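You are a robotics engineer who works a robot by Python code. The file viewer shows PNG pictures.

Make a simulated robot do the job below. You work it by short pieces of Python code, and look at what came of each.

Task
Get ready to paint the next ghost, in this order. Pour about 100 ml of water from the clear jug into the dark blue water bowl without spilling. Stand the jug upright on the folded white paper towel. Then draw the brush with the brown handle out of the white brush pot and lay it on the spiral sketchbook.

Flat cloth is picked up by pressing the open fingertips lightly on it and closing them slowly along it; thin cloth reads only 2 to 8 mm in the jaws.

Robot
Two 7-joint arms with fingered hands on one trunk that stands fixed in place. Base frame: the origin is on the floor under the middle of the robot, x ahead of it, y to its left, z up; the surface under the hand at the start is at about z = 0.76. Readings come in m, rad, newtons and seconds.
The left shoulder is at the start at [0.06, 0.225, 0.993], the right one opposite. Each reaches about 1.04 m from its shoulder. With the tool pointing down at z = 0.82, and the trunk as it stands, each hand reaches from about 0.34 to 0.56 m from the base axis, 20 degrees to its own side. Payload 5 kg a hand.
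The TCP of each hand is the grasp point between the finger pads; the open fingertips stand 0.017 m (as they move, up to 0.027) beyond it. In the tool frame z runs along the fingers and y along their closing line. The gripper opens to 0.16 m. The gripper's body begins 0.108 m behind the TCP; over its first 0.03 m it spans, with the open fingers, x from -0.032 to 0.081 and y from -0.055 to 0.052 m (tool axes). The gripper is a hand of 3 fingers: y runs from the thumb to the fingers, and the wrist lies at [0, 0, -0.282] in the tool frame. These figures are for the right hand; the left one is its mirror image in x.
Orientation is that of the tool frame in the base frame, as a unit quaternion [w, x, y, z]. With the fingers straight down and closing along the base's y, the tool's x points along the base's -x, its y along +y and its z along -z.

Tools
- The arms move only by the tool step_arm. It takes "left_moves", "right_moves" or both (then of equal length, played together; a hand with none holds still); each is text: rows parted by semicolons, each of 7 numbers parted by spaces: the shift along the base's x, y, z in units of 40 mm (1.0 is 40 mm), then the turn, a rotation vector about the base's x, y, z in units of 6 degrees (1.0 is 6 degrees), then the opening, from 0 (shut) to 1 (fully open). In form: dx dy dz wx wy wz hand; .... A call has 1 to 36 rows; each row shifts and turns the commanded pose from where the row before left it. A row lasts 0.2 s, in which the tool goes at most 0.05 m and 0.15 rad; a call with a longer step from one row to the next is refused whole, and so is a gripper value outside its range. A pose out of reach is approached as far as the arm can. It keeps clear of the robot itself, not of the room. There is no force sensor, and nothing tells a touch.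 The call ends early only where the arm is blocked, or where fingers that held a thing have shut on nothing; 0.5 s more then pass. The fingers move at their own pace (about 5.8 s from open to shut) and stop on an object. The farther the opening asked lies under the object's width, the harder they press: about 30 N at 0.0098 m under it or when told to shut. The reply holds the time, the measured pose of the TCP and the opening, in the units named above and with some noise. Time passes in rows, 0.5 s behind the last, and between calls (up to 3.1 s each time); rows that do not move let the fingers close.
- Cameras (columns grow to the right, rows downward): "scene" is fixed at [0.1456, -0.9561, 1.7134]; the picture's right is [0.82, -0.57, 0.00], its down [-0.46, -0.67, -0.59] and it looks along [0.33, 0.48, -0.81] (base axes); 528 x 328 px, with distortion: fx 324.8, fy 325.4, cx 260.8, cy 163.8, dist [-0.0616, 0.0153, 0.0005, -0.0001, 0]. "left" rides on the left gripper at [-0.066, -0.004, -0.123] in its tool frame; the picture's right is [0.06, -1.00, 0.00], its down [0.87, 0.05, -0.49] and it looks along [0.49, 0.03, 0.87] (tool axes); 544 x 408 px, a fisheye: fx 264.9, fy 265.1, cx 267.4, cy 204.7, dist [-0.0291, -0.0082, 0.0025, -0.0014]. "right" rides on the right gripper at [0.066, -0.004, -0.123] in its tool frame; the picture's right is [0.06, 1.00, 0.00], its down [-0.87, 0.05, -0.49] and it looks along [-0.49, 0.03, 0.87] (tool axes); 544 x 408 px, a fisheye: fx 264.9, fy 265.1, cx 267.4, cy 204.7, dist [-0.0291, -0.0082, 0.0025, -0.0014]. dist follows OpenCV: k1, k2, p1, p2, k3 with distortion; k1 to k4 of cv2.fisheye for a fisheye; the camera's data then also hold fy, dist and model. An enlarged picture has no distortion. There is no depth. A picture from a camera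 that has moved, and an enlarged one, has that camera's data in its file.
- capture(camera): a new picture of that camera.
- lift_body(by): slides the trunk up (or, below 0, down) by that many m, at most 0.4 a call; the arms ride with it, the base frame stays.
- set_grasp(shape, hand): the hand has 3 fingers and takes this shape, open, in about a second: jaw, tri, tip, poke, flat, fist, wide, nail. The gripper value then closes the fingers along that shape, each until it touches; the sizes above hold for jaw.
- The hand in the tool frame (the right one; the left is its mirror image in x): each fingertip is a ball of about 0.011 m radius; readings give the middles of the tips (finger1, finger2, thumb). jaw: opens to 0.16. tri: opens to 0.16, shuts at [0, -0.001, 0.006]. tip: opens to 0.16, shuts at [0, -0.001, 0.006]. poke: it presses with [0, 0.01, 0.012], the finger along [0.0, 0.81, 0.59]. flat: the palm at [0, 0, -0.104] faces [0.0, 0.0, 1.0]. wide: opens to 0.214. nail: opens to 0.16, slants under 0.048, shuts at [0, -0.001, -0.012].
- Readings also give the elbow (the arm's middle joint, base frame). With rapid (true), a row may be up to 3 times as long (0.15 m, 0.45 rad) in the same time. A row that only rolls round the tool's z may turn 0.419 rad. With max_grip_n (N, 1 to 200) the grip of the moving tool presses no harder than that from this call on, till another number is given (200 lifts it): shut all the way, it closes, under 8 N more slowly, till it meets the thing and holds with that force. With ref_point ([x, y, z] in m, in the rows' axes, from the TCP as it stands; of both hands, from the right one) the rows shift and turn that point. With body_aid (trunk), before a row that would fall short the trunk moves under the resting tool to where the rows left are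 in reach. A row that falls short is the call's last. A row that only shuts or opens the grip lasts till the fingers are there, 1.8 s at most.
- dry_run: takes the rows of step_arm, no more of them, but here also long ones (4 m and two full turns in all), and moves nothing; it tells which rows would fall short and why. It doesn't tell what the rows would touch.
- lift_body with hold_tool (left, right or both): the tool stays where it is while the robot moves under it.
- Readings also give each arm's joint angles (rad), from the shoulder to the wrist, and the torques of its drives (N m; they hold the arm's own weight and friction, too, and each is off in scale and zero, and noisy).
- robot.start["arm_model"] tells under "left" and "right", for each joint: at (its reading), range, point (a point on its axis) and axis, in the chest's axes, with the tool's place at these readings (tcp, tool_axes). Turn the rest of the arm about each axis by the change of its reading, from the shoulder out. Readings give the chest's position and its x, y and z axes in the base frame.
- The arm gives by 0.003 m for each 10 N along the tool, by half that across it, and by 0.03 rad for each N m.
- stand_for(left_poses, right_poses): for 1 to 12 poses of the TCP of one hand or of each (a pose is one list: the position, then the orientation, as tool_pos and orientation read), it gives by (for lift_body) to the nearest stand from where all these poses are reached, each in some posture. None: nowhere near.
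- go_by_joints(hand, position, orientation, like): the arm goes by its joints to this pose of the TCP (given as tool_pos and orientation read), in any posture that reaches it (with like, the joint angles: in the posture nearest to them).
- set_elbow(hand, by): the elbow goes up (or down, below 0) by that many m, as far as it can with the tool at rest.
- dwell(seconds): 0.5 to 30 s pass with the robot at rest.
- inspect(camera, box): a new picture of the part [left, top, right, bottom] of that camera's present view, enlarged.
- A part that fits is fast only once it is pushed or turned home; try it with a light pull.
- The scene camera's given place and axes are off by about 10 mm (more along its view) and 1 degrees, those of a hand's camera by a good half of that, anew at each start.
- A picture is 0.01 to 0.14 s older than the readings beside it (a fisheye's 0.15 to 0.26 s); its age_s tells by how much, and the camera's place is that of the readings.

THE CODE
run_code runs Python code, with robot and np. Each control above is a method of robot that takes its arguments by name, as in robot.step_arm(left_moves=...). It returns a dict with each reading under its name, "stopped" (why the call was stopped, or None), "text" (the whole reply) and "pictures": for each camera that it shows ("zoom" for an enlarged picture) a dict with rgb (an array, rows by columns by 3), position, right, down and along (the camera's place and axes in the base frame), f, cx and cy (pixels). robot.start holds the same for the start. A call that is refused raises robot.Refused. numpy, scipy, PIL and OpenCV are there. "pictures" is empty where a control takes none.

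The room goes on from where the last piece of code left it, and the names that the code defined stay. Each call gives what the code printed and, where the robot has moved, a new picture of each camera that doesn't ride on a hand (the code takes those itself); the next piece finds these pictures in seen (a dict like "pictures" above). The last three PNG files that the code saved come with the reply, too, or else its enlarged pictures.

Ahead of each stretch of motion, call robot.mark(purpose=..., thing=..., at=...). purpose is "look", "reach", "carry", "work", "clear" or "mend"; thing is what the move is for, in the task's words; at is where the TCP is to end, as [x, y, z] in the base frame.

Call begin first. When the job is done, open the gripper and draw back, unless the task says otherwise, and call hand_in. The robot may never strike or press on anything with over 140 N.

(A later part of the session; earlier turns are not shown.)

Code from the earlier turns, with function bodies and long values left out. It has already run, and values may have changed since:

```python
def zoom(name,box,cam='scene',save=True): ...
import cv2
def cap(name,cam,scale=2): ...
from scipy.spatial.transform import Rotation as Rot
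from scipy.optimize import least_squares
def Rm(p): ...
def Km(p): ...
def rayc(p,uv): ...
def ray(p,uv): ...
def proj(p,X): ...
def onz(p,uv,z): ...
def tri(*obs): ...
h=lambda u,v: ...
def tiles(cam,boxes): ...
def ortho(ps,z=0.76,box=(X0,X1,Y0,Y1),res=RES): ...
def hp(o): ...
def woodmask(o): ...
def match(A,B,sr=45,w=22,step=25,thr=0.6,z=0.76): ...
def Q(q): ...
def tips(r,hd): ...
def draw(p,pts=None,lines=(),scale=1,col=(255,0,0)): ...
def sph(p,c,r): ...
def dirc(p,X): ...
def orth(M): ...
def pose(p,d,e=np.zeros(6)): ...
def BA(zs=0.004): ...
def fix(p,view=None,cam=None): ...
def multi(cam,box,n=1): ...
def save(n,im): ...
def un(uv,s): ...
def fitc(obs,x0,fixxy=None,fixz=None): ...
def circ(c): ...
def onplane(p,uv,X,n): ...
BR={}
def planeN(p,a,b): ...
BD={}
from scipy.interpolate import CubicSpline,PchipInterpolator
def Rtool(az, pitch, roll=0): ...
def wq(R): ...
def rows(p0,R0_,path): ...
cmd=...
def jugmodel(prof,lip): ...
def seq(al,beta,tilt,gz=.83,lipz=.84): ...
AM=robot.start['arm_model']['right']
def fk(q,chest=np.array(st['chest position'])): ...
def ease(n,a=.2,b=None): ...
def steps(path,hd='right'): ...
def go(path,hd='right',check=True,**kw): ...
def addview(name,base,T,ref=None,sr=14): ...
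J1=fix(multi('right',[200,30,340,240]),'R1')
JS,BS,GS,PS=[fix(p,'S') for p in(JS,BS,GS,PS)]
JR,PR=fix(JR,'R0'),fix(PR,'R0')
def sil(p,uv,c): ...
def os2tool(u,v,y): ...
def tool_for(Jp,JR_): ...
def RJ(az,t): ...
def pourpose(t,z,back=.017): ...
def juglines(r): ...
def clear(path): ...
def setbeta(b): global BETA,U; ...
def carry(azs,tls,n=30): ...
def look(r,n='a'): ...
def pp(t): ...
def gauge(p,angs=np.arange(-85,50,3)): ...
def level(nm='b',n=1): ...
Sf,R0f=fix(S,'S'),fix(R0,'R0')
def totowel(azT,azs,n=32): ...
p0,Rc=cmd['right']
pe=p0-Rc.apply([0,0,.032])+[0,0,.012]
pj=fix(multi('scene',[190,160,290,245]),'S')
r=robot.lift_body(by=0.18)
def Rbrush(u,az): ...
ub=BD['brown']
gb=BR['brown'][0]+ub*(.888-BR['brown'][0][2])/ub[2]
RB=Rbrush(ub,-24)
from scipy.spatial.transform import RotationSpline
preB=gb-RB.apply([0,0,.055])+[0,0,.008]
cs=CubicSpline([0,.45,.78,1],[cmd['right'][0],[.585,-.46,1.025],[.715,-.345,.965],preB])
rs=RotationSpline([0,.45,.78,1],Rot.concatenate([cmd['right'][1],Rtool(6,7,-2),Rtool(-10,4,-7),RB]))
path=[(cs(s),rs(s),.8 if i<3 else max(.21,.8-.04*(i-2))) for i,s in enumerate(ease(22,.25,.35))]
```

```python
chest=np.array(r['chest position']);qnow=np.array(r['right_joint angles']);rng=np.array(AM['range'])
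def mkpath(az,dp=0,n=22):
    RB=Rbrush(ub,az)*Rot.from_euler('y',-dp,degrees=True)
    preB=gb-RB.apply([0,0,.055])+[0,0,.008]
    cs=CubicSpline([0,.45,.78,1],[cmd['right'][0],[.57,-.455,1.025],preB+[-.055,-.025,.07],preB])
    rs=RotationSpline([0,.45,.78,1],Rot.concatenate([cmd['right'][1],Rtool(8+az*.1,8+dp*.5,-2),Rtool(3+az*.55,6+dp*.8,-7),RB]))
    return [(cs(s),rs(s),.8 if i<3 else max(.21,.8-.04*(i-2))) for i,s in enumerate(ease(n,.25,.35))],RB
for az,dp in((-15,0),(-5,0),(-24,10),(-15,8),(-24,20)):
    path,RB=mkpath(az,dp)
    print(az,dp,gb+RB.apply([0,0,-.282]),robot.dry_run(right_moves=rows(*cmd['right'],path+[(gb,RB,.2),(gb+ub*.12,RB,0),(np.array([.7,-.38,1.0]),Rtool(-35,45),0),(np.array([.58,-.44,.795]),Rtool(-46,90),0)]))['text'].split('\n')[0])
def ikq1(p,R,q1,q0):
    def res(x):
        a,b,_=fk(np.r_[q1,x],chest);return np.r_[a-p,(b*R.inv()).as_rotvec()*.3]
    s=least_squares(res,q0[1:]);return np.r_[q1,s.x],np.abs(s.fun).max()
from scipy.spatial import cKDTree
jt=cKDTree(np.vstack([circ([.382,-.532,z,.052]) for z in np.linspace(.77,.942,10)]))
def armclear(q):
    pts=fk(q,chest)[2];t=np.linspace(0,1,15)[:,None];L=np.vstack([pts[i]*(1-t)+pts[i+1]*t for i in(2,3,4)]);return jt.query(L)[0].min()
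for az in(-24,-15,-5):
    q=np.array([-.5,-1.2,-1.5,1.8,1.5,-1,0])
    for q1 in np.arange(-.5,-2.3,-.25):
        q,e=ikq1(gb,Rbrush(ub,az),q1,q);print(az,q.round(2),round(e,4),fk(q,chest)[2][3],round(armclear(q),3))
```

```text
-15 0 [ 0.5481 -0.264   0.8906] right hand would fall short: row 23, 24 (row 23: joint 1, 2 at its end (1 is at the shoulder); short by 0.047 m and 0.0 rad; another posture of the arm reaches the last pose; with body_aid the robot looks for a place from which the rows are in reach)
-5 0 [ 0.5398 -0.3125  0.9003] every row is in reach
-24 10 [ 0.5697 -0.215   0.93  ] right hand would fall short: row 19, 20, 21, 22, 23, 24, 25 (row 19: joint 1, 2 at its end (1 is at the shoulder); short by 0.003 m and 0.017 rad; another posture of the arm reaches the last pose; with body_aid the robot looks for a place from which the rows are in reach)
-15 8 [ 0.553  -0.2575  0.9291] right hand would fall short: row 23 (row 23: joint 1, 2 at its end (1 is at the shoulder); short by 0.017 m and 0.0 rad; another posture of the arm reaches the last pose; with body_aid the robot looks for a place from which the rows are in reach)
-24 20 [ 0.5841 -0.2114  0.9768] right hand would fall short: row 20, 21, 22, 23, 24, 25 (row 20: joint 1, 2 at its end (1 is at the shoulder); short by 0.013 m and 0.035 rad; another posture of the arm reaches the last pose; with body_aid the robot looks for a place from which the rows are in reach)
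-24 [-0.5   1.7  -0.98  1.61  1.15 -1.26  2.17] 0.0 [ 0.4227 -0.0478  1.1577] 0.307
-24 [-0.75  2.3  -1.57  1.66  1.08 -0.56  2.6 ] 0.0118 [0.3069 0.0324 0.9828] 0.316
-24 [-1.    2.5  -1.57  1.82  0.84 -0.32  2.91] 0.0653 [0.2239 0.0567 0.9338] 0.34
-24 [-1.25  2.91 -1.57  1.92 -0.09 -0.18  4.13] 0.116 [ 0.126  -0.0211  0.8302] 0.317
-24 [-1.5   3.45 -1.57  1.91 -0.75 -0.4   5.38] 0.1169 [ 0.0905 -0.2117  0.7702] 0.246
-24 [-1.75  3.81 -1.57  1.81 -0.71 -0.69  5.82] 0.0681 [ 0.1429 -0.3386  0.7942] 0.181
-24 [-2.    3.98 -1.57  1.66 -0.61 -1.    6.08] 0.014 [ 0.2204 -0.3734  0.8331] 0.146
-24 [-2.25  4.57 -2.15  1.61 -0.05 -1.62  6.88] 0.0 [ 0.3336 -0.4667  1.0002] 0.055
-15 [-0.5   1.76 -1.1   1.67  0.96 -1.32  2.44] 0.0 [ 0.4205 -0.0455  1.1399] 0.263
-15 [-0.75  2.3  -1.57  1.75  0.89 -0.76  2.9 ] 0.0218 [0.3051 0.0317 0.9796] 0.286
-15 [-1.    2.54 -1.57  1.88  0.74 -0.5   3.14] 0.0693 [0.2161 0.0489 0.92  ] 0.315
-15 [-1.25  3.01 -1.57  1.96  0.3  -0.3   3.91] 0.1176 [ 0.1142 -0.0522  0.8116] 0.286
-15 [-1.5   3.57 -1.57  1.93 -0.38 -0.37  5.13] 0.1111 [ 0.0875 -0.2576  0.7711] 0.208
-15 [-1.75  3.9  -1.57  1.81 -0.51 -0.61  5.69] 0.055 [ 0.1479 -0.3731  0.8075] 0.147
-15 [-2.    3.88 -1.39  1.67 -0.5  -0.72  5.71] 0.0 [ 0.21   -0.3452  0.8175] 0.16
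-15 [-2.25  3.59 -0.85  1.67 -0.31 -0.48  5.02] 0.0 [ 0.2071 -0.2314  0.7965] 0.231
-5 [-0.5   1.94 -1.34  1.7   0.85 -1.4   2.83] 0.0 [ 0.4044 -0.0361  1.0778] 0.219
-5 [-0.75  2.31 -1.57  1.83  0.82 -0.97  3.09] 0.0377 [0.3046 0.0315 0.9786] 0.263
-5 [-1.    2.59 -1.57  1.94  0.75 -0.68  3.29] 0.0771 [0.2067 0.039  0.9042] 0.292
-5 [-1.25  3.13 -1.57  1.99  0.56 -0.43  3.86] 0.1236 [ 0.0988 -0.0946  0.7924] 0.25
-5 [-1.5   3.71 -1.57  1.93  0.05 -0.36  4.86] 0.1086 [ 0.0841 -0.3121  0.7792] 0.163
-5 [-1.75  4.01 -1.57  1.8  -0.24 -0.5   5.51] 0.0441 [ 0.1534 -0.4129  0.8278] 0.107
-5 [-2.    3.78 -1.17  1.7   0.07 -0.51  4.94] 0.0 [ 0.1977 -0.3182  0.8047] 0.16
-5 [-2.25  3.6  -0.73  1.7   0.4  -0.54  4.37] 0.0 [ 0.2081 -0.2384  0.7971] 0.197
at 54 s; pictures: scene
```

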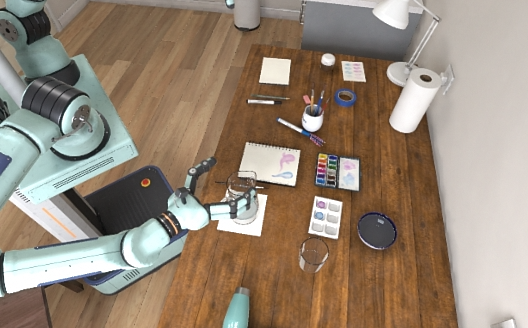

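```python
AX=np.array(AM['axis']);AX/=np.linalg.norm(AX,axis=1)[:,None];PT=np.array(AM['point']);AT=np.array(AM['at']);TCP0=np.array(AM['tcp']);TA=orth(np.array(AM['tool_axes']).T)
KK=[np.array([[0,-a[2],a[1]],[a[2],0,-a[0]],[-a[1],a[0],0]]) for a in AX]
def ffk(q,ch=None):
    ch=chest if ch is None else ch
    R=np.eye(3);t=ch.copy();pts=[];ax=[]
    for i in range(7):
        pts.append(R@PT[i]+t);ax.append(R@AX[i]);d=q[i]-AT[i];Ri=np.eye(3)+np.sin(d)*KK[i]+(1-np.cos(d))*KK[i]@KK[i];t=t+R@(PT[i]-Ri@PT[i]);R=R@Ri
    return R@TCP0+t,R@TA,np.array(pts),np.array(ax)
def ik(p,R,q,it=60):
    M=R.as_matrix();q=q.copy()
    for _ in range(it):
        a,b,pts,ax=ffk(q);e=np.r_[p-a,.3*cv2.Rodrigues(M@b.T)[0].ravel()]
        if abs(e).max()<1e-4: return q
        J=np.vstack([np.cross(ax,a-pts).T,.3*ax.T]);dq=J.T@np.linalg.solve(J@J.T+1e-4*np.eye(6),e);q=np.clip(q+dq*min(1,.5/abs(dq).max()),rng[:,0],rng[:,1])
def swivel(q):
    pts=ffk(q)[2];a=pts[5]-pts[1];a/=np.linalg.norm(a);up=np.array([0,0,1.])-a*a[2];up/=np.linalg.norm(up);rt=np.cross(a,up);e=pts[3]-pts[1];return np.degrees(np.arctan2(e@rt,e@up))
def postures(p,R,N=300):
    rg=np.random.default_rng(0);out={}
    for _ in range(N):
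        q=ik(p,R,rg.uniform(rng[:,0],rng[:,1]))
        if q is not None: out[(int(q[1]>0),int(q[5]>0),int(round(swivel(q)/15))*15)]=q
    for k in sorted(out):
        if -50<k[2]<110: print(k,out[k].round(2),ffk(out[k])[2][3].round(2),round(armclear(out[k]),3))
    return out
print('now',swivel(qnow));o0=postures(*cmd['right']);print('brush');o1=postures(gb,Rbrush(ub,-20))
```

```text
now 71.49271166468766
(0, 0, -15) [-2.09 -0.63  2.57  2.25 -0.87 -2.19  2.3 ] [ 0.17 -0.55  1.38] 0.279
(0, 0, 15) [-1.13 -0.63 -2.57  2.25 -1.49 -1.36  2.02] [-0.03 -0.56  1.37] 0.279
(0, 0, 30) [-1.05 -0.67 -2.47  2.25 -1.55 -1.28  2.02] [-0.05 -0.56  1.37] 0.279
(0, 0, 45) [-0.8  -0.86 -2.13  2.25 -1.83 -0.97  2.06] [-0.14 -0.55  1.32] 0.279
(0, 0, 60) [-0.69 -1.05 -1.93  2.25 -2.14 -0.74  2.21] [-0.19 -0.53  1.26] 0.279
(0, 0, 75) [-0.6  -1.37 -1.69  2.25 -2.86 -0.54  2.78] [-0.24 -0.49  1.16] 0.279
(0, 1, -30) [-2.22 -0.7   2.4   2.25  0.64  2.39 -2.53] [ 0.21 -0.55  1.36] 0.279
(0, 1, -15) [-2.11 -0.64  2.54  2.25  0.72  2.22 -2.41] [ 0.18 -0.55  1.37] 0.279
(0, 1, 15) [-1.08 -0.65 -2.51  2.25  0.88  1.31 -1.86] [-0.05 -0.56  1.37] 0.279
(0, 1, 30) [-0.97 -0.71 -2.37  2.25  0.87  1.2  -1.78] [-0.08 -0.56  1.36] 0.279
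(0, 1, 60) [-0.63 -1.21 -1.8   2.25  0.36  0.6  -1.01] [-0.22 -0.51  1.21] 0.279
(0, 1, 75) [-0.62 -1.27 -1.76  2.25  0.24  0.57 -0.88] [-0.23 -0.5   1.19] 0.279
(0, 1, 90) [-0.6  -1.45 -1.64  2.25 -0.2   0.53 -0.44] [-0.25 -0.48  1.13] 0.279
(1, 0, -30) [ 0.92  0.7  -0.75  2.25 -0.69 -2.4   2.43] [ 0.21 -0.55  1.36] 0.279
(1, 0, -15) [ 1.02  0.65 -0.62  2.25 -0.83 -2.24  2.32] [ 0.18 -0.55  1.37] 0.279
(1, 0, 0) [ 1.46  0.55 -0.09  2.25 -1.17 -1.8   2.12] [ 0.08 -0.56  1.39] 0.279
(1, 0, 15) [ 1.97  0.62  0.52  2.25 -1.46 -1.4   2.02] [-0.02 -0.56  1.38] 0.279
(1, 0, 30) [ 2.11  0.68  0.7   2.25 -1.56 -1.26  2.02] [-0.06 -0.56  1.36] 0.279
(1, 1, -30) [ 0.76  0.82 -0.96  2.25  0.31  2.86 -2.92] [ 0.26 -0.54  1.33] 0.271
(1, 1, -15) [ 0.99  0.66 -0.66  2.25  0.69  2.28 -2.45] [ 0.19 -0.55  1.37] 0.279
(1, 1, 0) [ 1.71  0.56  0.2   2.25  0.88  1.61 -2.04] [ 0.03 -0.56  1.39] 0.279
(1, 1, 15) [ 1.78  0.57  0.29  2.25  0.88  1.56 -2.01] [ 0.02 -0.56  1.39] 0.279
(1, 1, 30) [ 2.25  0.77  0.88  2.25  0.84  1.1  -1.71] [-0.1  -0.55  1.34] 0.279
brush
(1, 0, -45) [-0.51  1.73 -1.04  1.64  1.06 -1.27  2.3 ] [ 0.42 -0.04  1.15] 0.287
(1, 0, -30) [-0.32  1.51 -0.74  1.64  0.98 -1.51  2.1 ] [ 0.45 -0.13  1.21] 0.287
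(1, 0, -15) [-0.2   1.41 -0.56  1.64  0.92 -1.62  1.98] [ 0.46 -0.18  1.22] 0.287
(1, 0, 0) [-0.02  1.33 -0.32  1.64  0.82 -1.72  1.81] [ 0.46 -0.25  1.23] 0.279
(1, 0, 15) [ 0.12  1.3  -0.14  1.64  0.74 -1.77  1.69] [ 0.45 -0.3   1.22] 0.264
(1, 0, 30) [ 0.27  1.29  0.06  1.64  0.63 -1.8   1.53] [ 0.44 -0.35  1.21] 0.24
(1, 0, 45) [ 0.55  1.36  0.42  1.64  0.39 -1.78  1.21] [ 0.41 -0.42  1.15] 0.179
(1, 0, 60) [ 0.71  1.45  0.64  1.64  0.21 -1.71  0.98] [ 0.38 -0.46  1.1 ] 0.129
(1, 0, 75) [ 0.84  1.57  0.83  1.64  0.05 -1.62  0.76] [ 0.35 -0.48  1.05] 0.084
(1, 0, 90) [ 0.9   1.64  0.93  1.64 -0.05 -1.56  0.64] [ 0.33 -0.48  1.02] 0.06
(1, 0, 105) [ 1.04  1.89  1.21  1.64 -0.3  -1.33  0.27] [ 0.28 -0.46  0.94] 0.055
(1, 1, -45) [-0.46  1.66 -0.95  1.64 -2.86  1.35 -1.67] [ 0.43 -0.07  1.17] 0.287
(1, 1, 0) [ 0.03  1.32 -0.26  1.64  2.86  1.74 -2.44] [ 0.46 -0.27  1.23] 0.275
(1, 1, 15) [ 0.08  1.3  -0.19  1.64  2.81  1.76 -2.51] [ 0.46 -0.28  1.22] 0.269
(1, 1, 30) [ 0.33  1.3   0.13  1.64  2.6   1.81 -2.79] [ 0.44 -0.36  1.2 ] 0.231
(1, 1, 45) [ 0.48  1.33  0.33  1.64  2.47  1.79 -2.96] [ 0.42 -0.41  1.17] 0.197
(1, 1, 75) [0.78 1.51 0.74 1.64 2.26 1.67 3.  ] [ 0.37 -0.47  1.08] 0.105
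(1, 1, 90) [0.87 1.61 0.89 1.64 2.19 1.58 2.89] [ 0.34 -0.48  1.04] 0.07
(1, 1, 105) [1.01 1.83 1.14 1.64 2.11 1.39 2.71] [ 0.29 -0.47  0.96] 0.044
at 54 s; pictures: none, as the robot has not moved
```

```python
F180=Rot.from_euler('z',180,degrees=True)
def RLtool(az,pitch,spin=0): return Rtool(az,pitch)*Rot.from_euler('z',180+spin,degrees=True)
print((RLtool(0,90)*cmd['left'][1].inv()).magnitude())
def o2w(p,u,v): return (p,proj(p,[.22+u*.0005,-.25-v*.0005,.762])[0])
SK=np.array([tri(o2w(Sf,*a),o2w(R0f,*b))[0] for a,b in(((666,78),(673,89)),((958,372),(970,390)),((742,588),(753,604)),((449,298),(455,314)))]);print(SK,SK.mean(0))
print(tri(o2w(Sf,652,440),o2w(R0f,658,458)),tri(o2w(Sf,709,441),o2w(R0f,717,459)))
gbL=BR['brown'][0]+ub*(.882-BR['brown'][0][2])/ub[2]
for dp,sg,tgt in((13,1,(.548,-.41)),(13,-1,(.548,-.41)),(17,1,(.548,-.41)),(17,-1,(.548,-.41))):
    RB=Rbrush(ub,-42)*Rot.from_euler('y',-dp,degrees=True)*F180
    pth=[(np.array([.68,-.2,1.07]),RLtool(-25,50),.5),(gbL-RB.apply([0,0,.06]),RB,.2),(gbL,RB,.2),(gbL+ub*.11,RB,0),(np.array([.72,-.34,1.0]),RLtool(-46,45,sg*45),0),(np.array([.62,-.38,.93]),RLtool(-46,68,sg*115),0),(np.array([*tgt,.84]),RLtool(-46,90-dp,sg*180),0),(np.array([*tgt,.796]),RLtool(-46,90-dp,sg*180),0)]
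    print(dp,sg,[round(float(np.linalg.norm(p+R.apply([0,0,-.282])-[.06,.225,1.172])),3) for p,R,_ in pth],robot.dry_run(left_moves=rows(*cmd['left'],pth))['text'].split('\n')[0])
```

```text
0.002828425239130213
[[ 0.5473 -0.2984  0.7754]
 [ 0.6903 -0.4444  0.7769]
 [ 0.5862 -0.5489  0.7741]
 [ 0.4402 -0.4078  0.7772]] [ 0.566  -0.4249  0.7759]
(array([ 0.5399, -0.4774,  0.776 ]), [0.0002, 0.0002]) (array([ 0.5681, -0.4779,  0.7763]), [0.0, 0.0])
13 1 [0.585, 0.658, 0.716, 0.68, 0.671, 0.719, 0.74, 0.745] every row is in reach
13 -1 [0.585, 0.658, 0.716, 0.68, 0.671, 0.719, 0.74, 0.745] left hand would fall short: row 7, 8 (row 7: joint 2, 7 at its end (1 is at the shoulder); short by 0.087 m and 0.838 rad; another posture of the arm reaches the last pose; with body_aid the robot looks for a place from which the rows are in reach)
17 1 [0.585, 0.655, 0.713, 0.68, 0.671, 0.719, 0.722, 0.727] every row is in reach
17 -1 [0.585, 0.655, 0.713, 0.68, 0.671, 0.719, 0.722, 0.727] every row is in reach
at 54 s; pictures: scene
```

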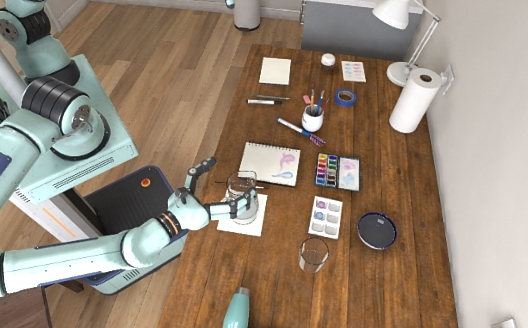

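```python
DP=14
RB=Rbrush(ub,-42)*Rot.from_euler('y',-DP,degrees=True)*F180
print(RB.as_matrix())
tcpB=gbL-RB.apply([0,-.0005,.006]);preB=tcpB-RB.apply([0,0,.05])
p0,Rs=cmd['left']
def bez(Pts,s):
    Pts=np.array(Pts,float)
    while len(Pts)>1: Pts=Pts[:-1]*(1-s)+Pts[1:]*s
    return Pts[0]
dR=(RB*Rs.inv()).as_rotvec()
path=[(bez([p0,preB-RB.apply([0,0,.09])+[0,0,.06],preB],s),Rot.from_rotvec(dR*s)*Rs,.21) for s in ease(22,.35,.25)]
print(steps(path,'left'))
robot.mark(purpose='reach',thing='brush with the brown handle',at=[float(v) for v in tcpB])
r=go(path,'left')
L1=cap('L1','left')
L1z=fix(multi('left',[170,60,370,300]),cam='left')
brl=[np.array([BR[n][0]-BD[n]*.04,BR[n][2]]) for n in BR]
save('a',draw(L1z,np.vstack([tips(r,'left'),gbL]),brl,scale=2))
PS1=fix(multi('scene',[265,65,345,140]),'S');save('b',draw(PS1,np.vstack([tips(r,'left'),gbL]),brl+[sph(PS1,c,.011) for c in tips(r,'left')],scale=3))
```

```text
[[-0.2365  0.6693  0.7044]
 [-0.0185  0.7217 -0.6919]
 [-0.9715 -0.1766 -0.1583]]
(np.float64(0.0337), 0.088)
t 59.0 stopped None pos [0.7804, -0.2975, 0.8895] err [-0.0006  0.0016 -0.0013] rot [0.0427 0.1285 0.0714] open 0.0342
 q [-0.689, 1.593, -0.45, 1.237, 0.07, -1.068, 2.325] tau [-8.5, -31.83, -0.91, -8.06, 0.06, -1.4, 0.13] elbow [0.379, -0.0168, 1.2145] chest [-0.001, -0.0002, 1.1718] tips [[-0.0152, 0.0274, 0.0053], [0.0149, 0.0272, 0.0066], [-0.0004, -0.0281, 0.0044]]
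at 59 s; pictures: scene, L1.png, a.png, b.png
```

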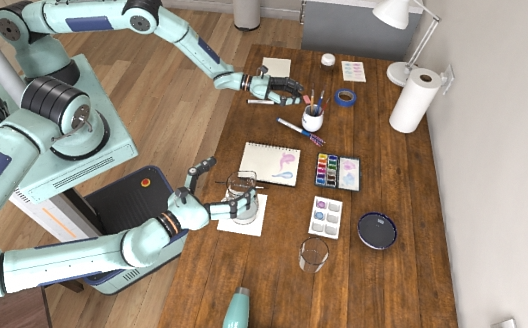

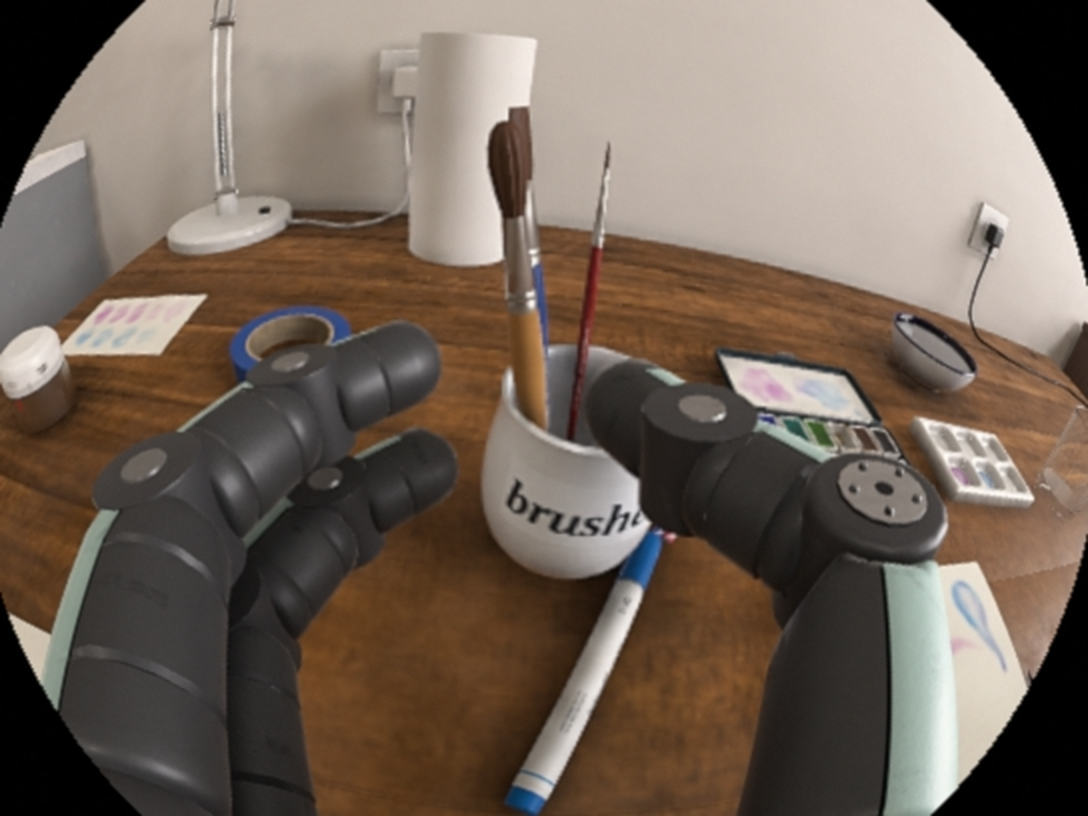

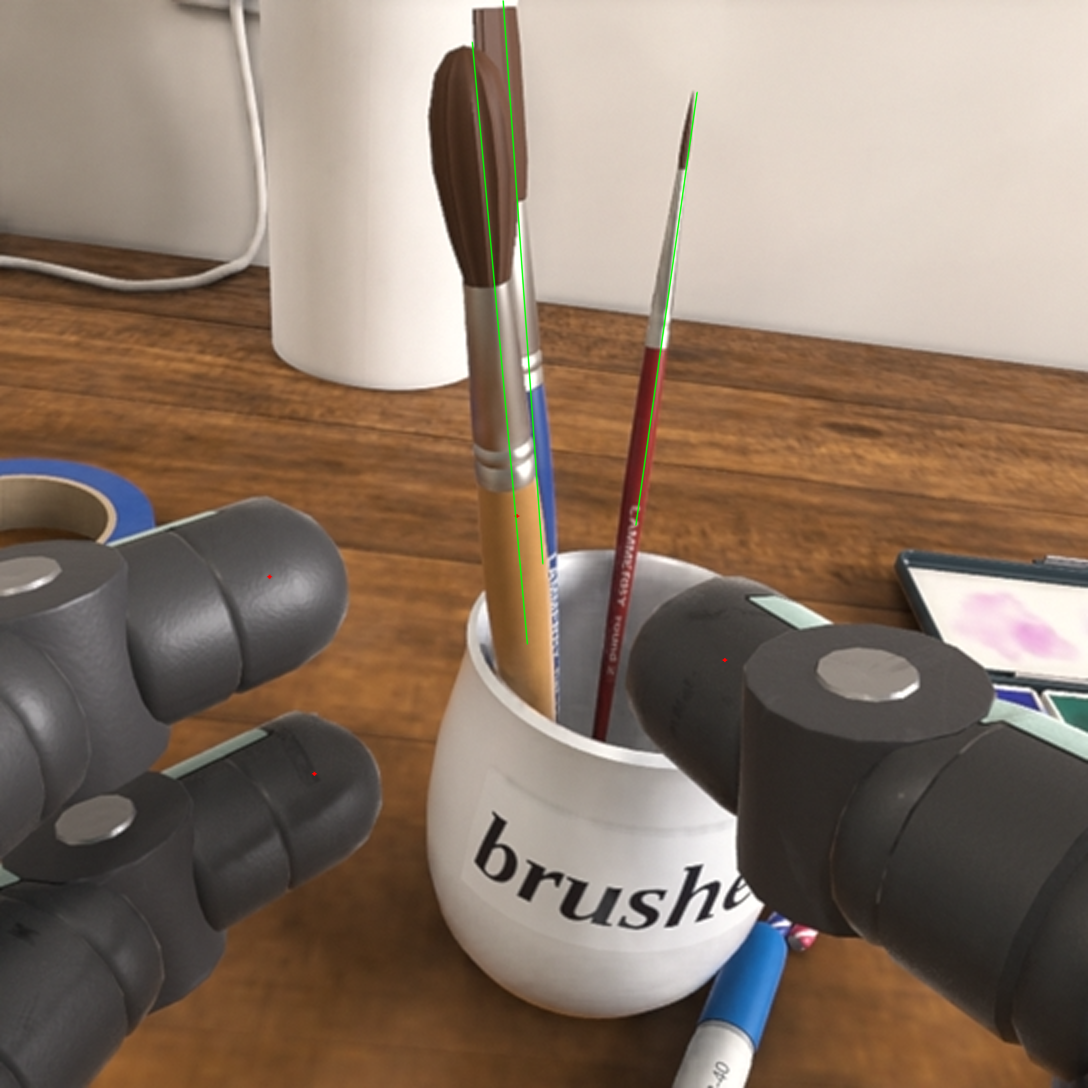

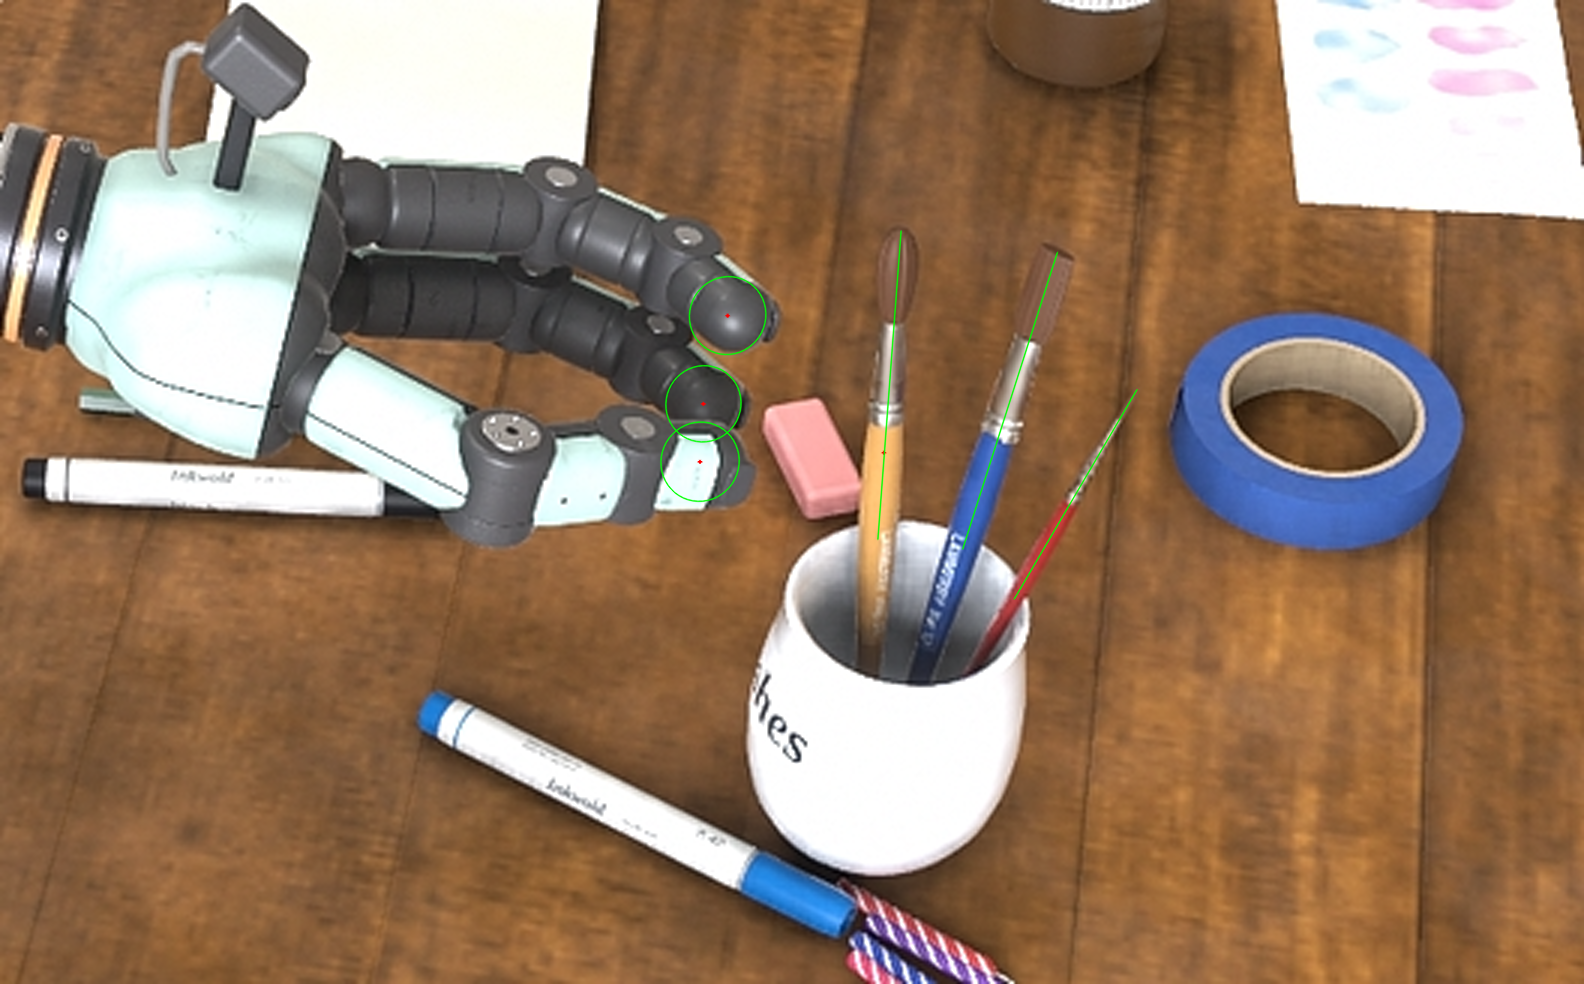

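```python
tcpB2=tcpB+RB.apply([0,.001,0])
p0=cmd['left'][0]
r=go([(p0+(tcpB2-p0)*s,RB,.21 if s<.6 else .135) for s in ease(6,.3,.55)],'left',max_grip_n=8)
L2z=fix(multi('left',[190,90,350,280]),cam='left');save('a',draw(L2z,np.vstack([tips(r,'left'),gbL]),brl,scale=2))
PS2=fix(multi('scene',[285,80,335,135]),'S');save('b',draw(PS2,np.vstack([tips(r,'left'),gbL]),brl+[sph(PS2,c,.011) for c in tips(r,'left')],scale=3))
Rl=Q(r['left_orientation']);print(Rl.inv().apply(np.array([gbL+ub*.015,gbL,gbL-ub*.015])-r['left_tool_pos']))
```

```text
t 60.7 stopped None pos [0.8169, -0.3323, 0.8827] err [0.     0.0006 0.    ] rot [ 0.1685  0.2436 -0.0205] open 0.0233
 q [-0.663, 1.717, -0.494, 0.932, 0.0, -0.859, 2.344] tau [-9.2, -32.73, -1.03, -9.11, 0.21, -1.52, 0.02] elbow [0.3828, -0.0201, 1.1644] chest [-0.001, -0.0002, 1.1716] tips [[-0.0153, 0.022, 0.0068], [0.015, 0.0215, 0.0054], [0.0, -0.0214, 0.004]]
[[-0.0145 -0.002   0.0027]
 [ 0.     -0.002   0.0064]
 [ 0.0145 -0.002   0.0101]]
at 61 s; pictures: scene, a.png, b.png
```

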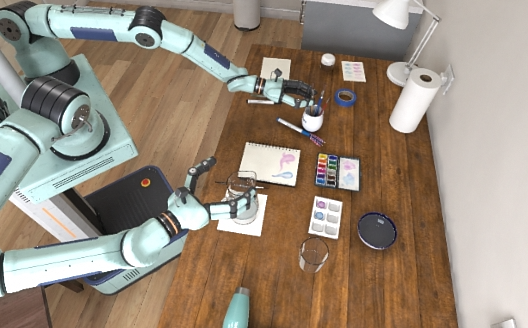

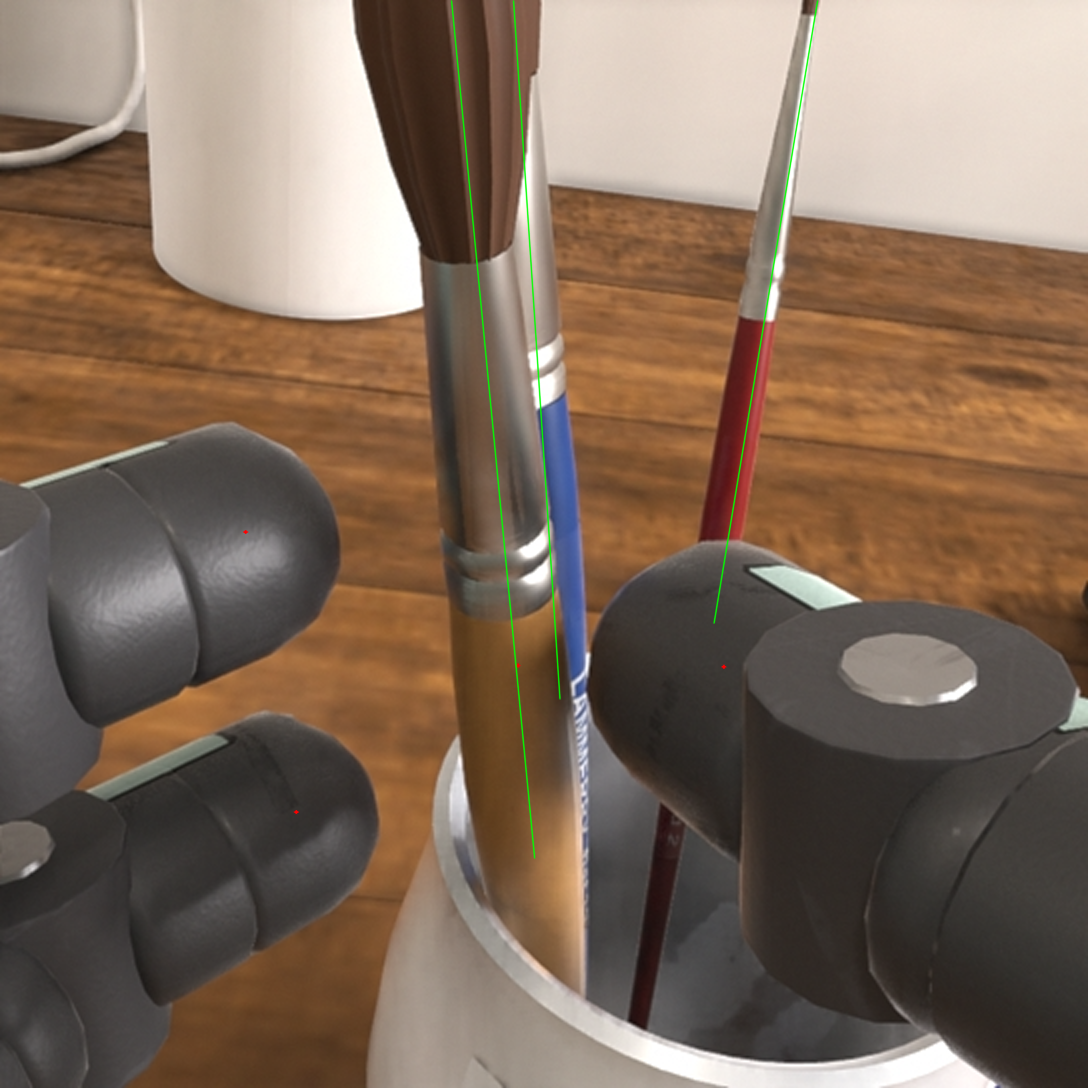

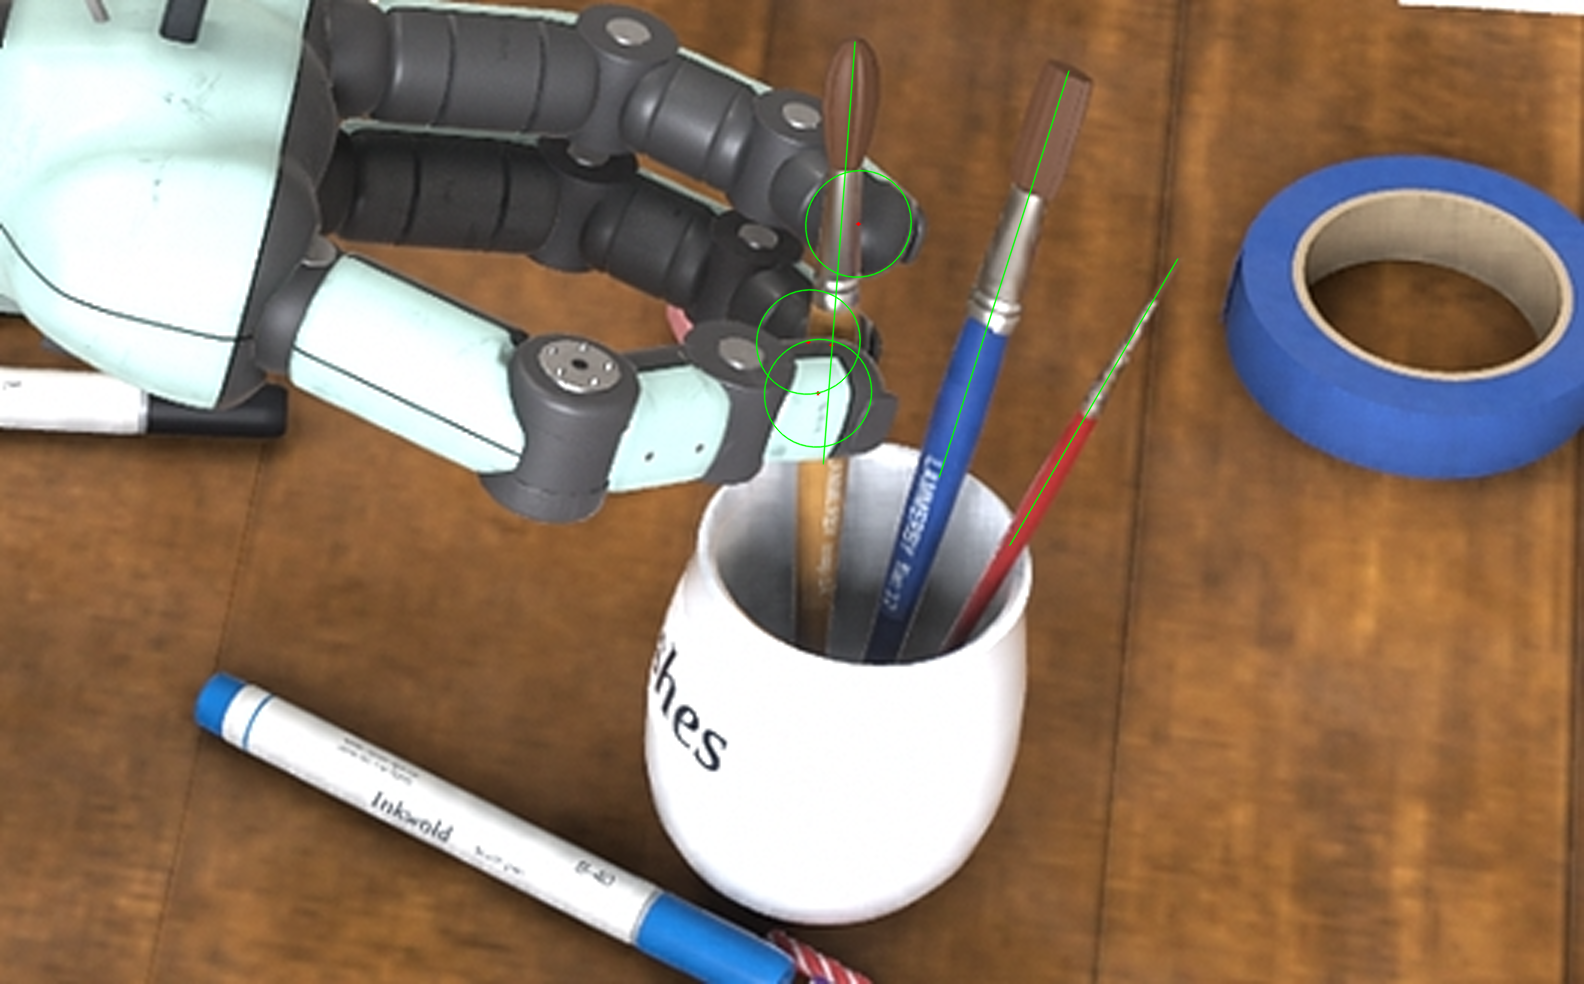

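```python
p0=cmd['left'][0]+RB.apply([0,-.0013,0.0005])
r=go([(p0,RB,.11),(p0,RB,0)],'left',check=False,max_grip_n=8)
L3z=fix(multi('left',[190,90,350,280]),cam='left');save('a',draw(L3z,np.vstack([tips(r,'left'),gbL]),brl,scale=2))
PS3=fix(multi('scene',[285,80,335,135]),'S');save('b',draw(PS3,np.vstack([tips(r,'left'),gbL]),brl,scale=3))
```

```text
t 62.3 stopped None pos [0.8163, -0.3345, 0.8832] err [-0.0001 -0.0003  0.0004] rot [ 0.0509  0.2033 -0.1122] open 0.0066
 q [-0.665, 1.719, -0.492, 0.932, 0.003, -0.859, 2.342] tau [-8.98, -33.18, -1.07, -9.21, 0.24, -1.48, 0.09] elbow [0.3783, -0.0219, 1.1625] chest [-0.001, -0.0002, 1.1716] tips [[-0.0151, 0.0146, 0.0058], [0.0155, 0.0144, 0.006], [0.0002, -0.0139, 0.004]]
at 62 s; pictures: scene, a.png, b.png
```

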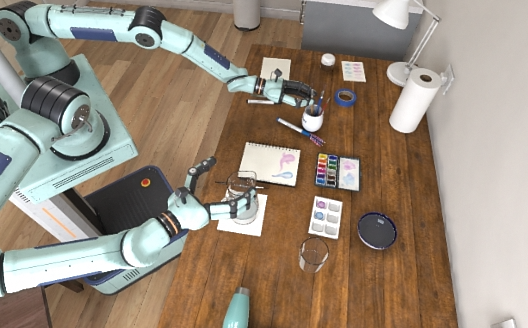

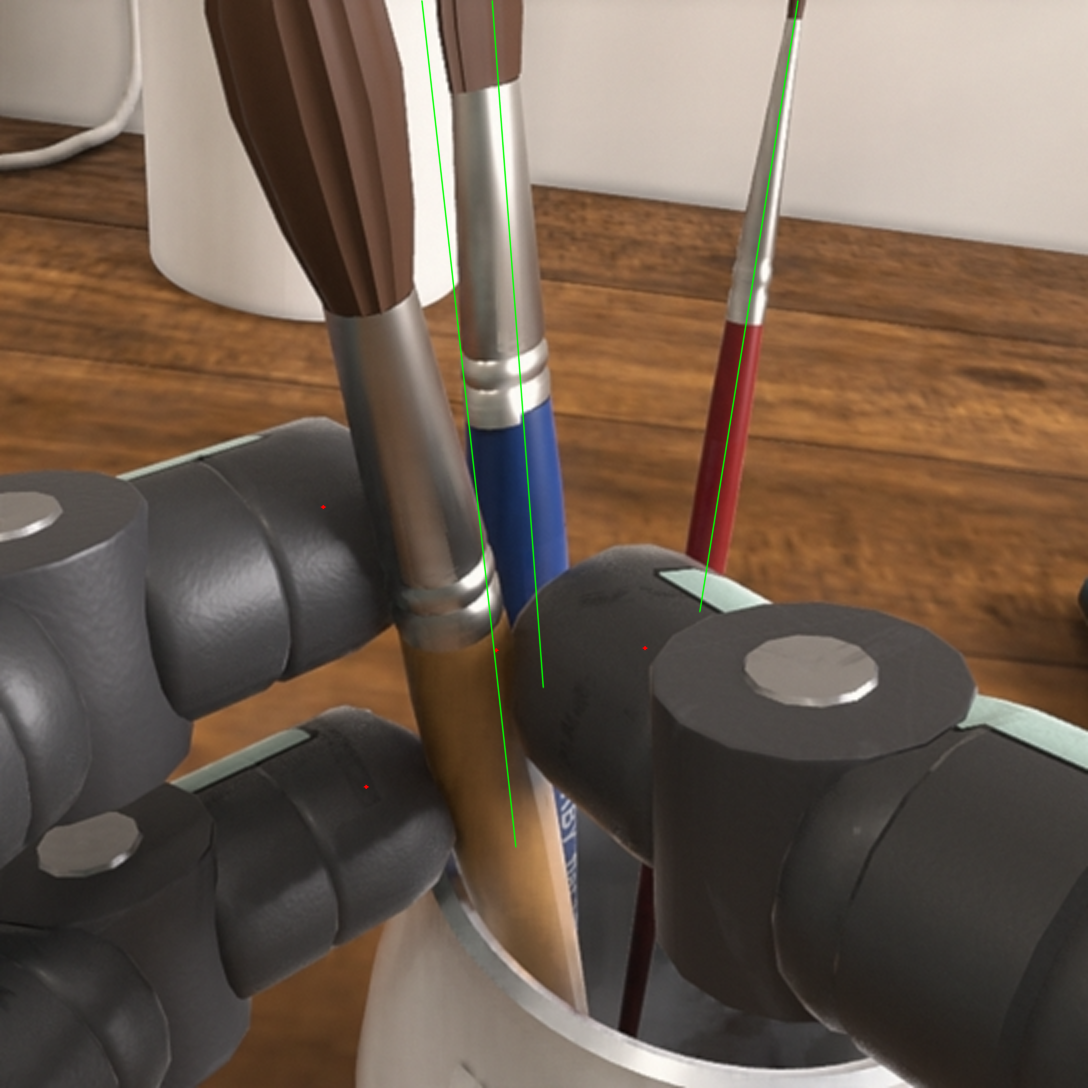

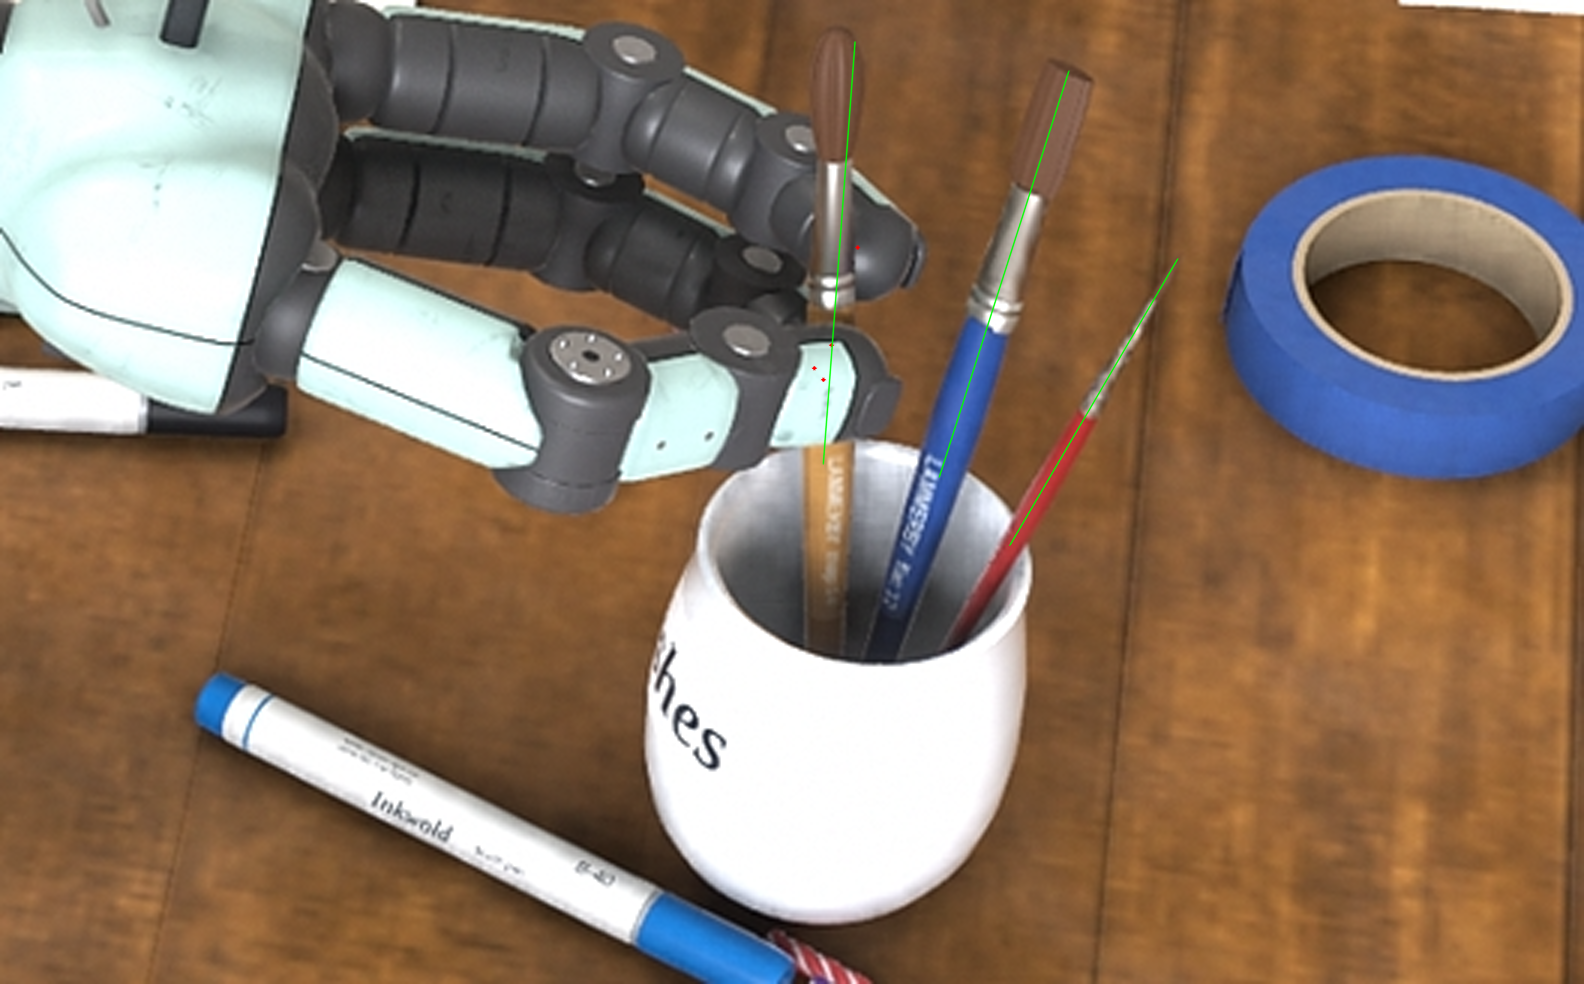

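```python
u2=np.cross(planeN(PS3,un((826,640),3),un((836,60),3)),planeN(L3z,un((371,303),2),un((535,930),2)));u2/=np.linalg.norm(u2)*np.sign(u2[2]);print(u2,RB.inv().apply(u2))
print(tri((PS3,un((832,299),3)),(L3z,un((452,617),2))),tri((PS3,un((834,155),3)),(L3z,un((371,295),2))))
ud=(u2+ub)/2+[0,-.03,0];ud/=np.linalg.norm(ud);print(ud)
p0=cmd['left'][0]
robot.mark(purpose='carry',thing='brush with the brown handle, out of the pot and onto the spiral sketchbook',at=[.55,-.41,.797])
r=go([(p0+ud*.112*s,RB,0) for s in ease(9,.45,.25)],'left')
L4z=fix(multi('left',[190,60,350,310]),cam='left');save('a',draw(L4z,scale=2))
PS4=fix(multi('scene',[285,55,345,130]),'S');save('b',draw(PS4,scale=3))
```

```text
[0.0855 0.2803 0.9561] [-0.9542  0.0907 -0.2851]
(array([ 0.8224, -0.3331,  0.8882]), [0.0014, 0.0014]) (array([ 0.8253, -0.3242,  0.9197]), [0.001, 0.001])
[0.0729 0.2044 0.9762]
t 64.6 stopped None pos [0.8225, -0.3093, 0.9914] err [-0.002   0.002  -0.0008] rot [ 0.0509  0.2033 -0.1122] open 0.0056
 q [-0.726, 1.468, -0.51, 1.171, -0.098, -0.862, 2.417] tau [-8.86, -31.58, -1.36, -9.99, 0.33, -1.55, 0.08] elbow [0.3747, -0.0091, 1.2674] chest [-0.0002, -0.0002, 1.1722] tips [[-0.0151, 0.0146, 0.0058], [0.0149, 0.0143, 0.0073], [0.0002, -0.0139, 0.004]]
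at 65 s; pictures: scene, a.png, b.png
```

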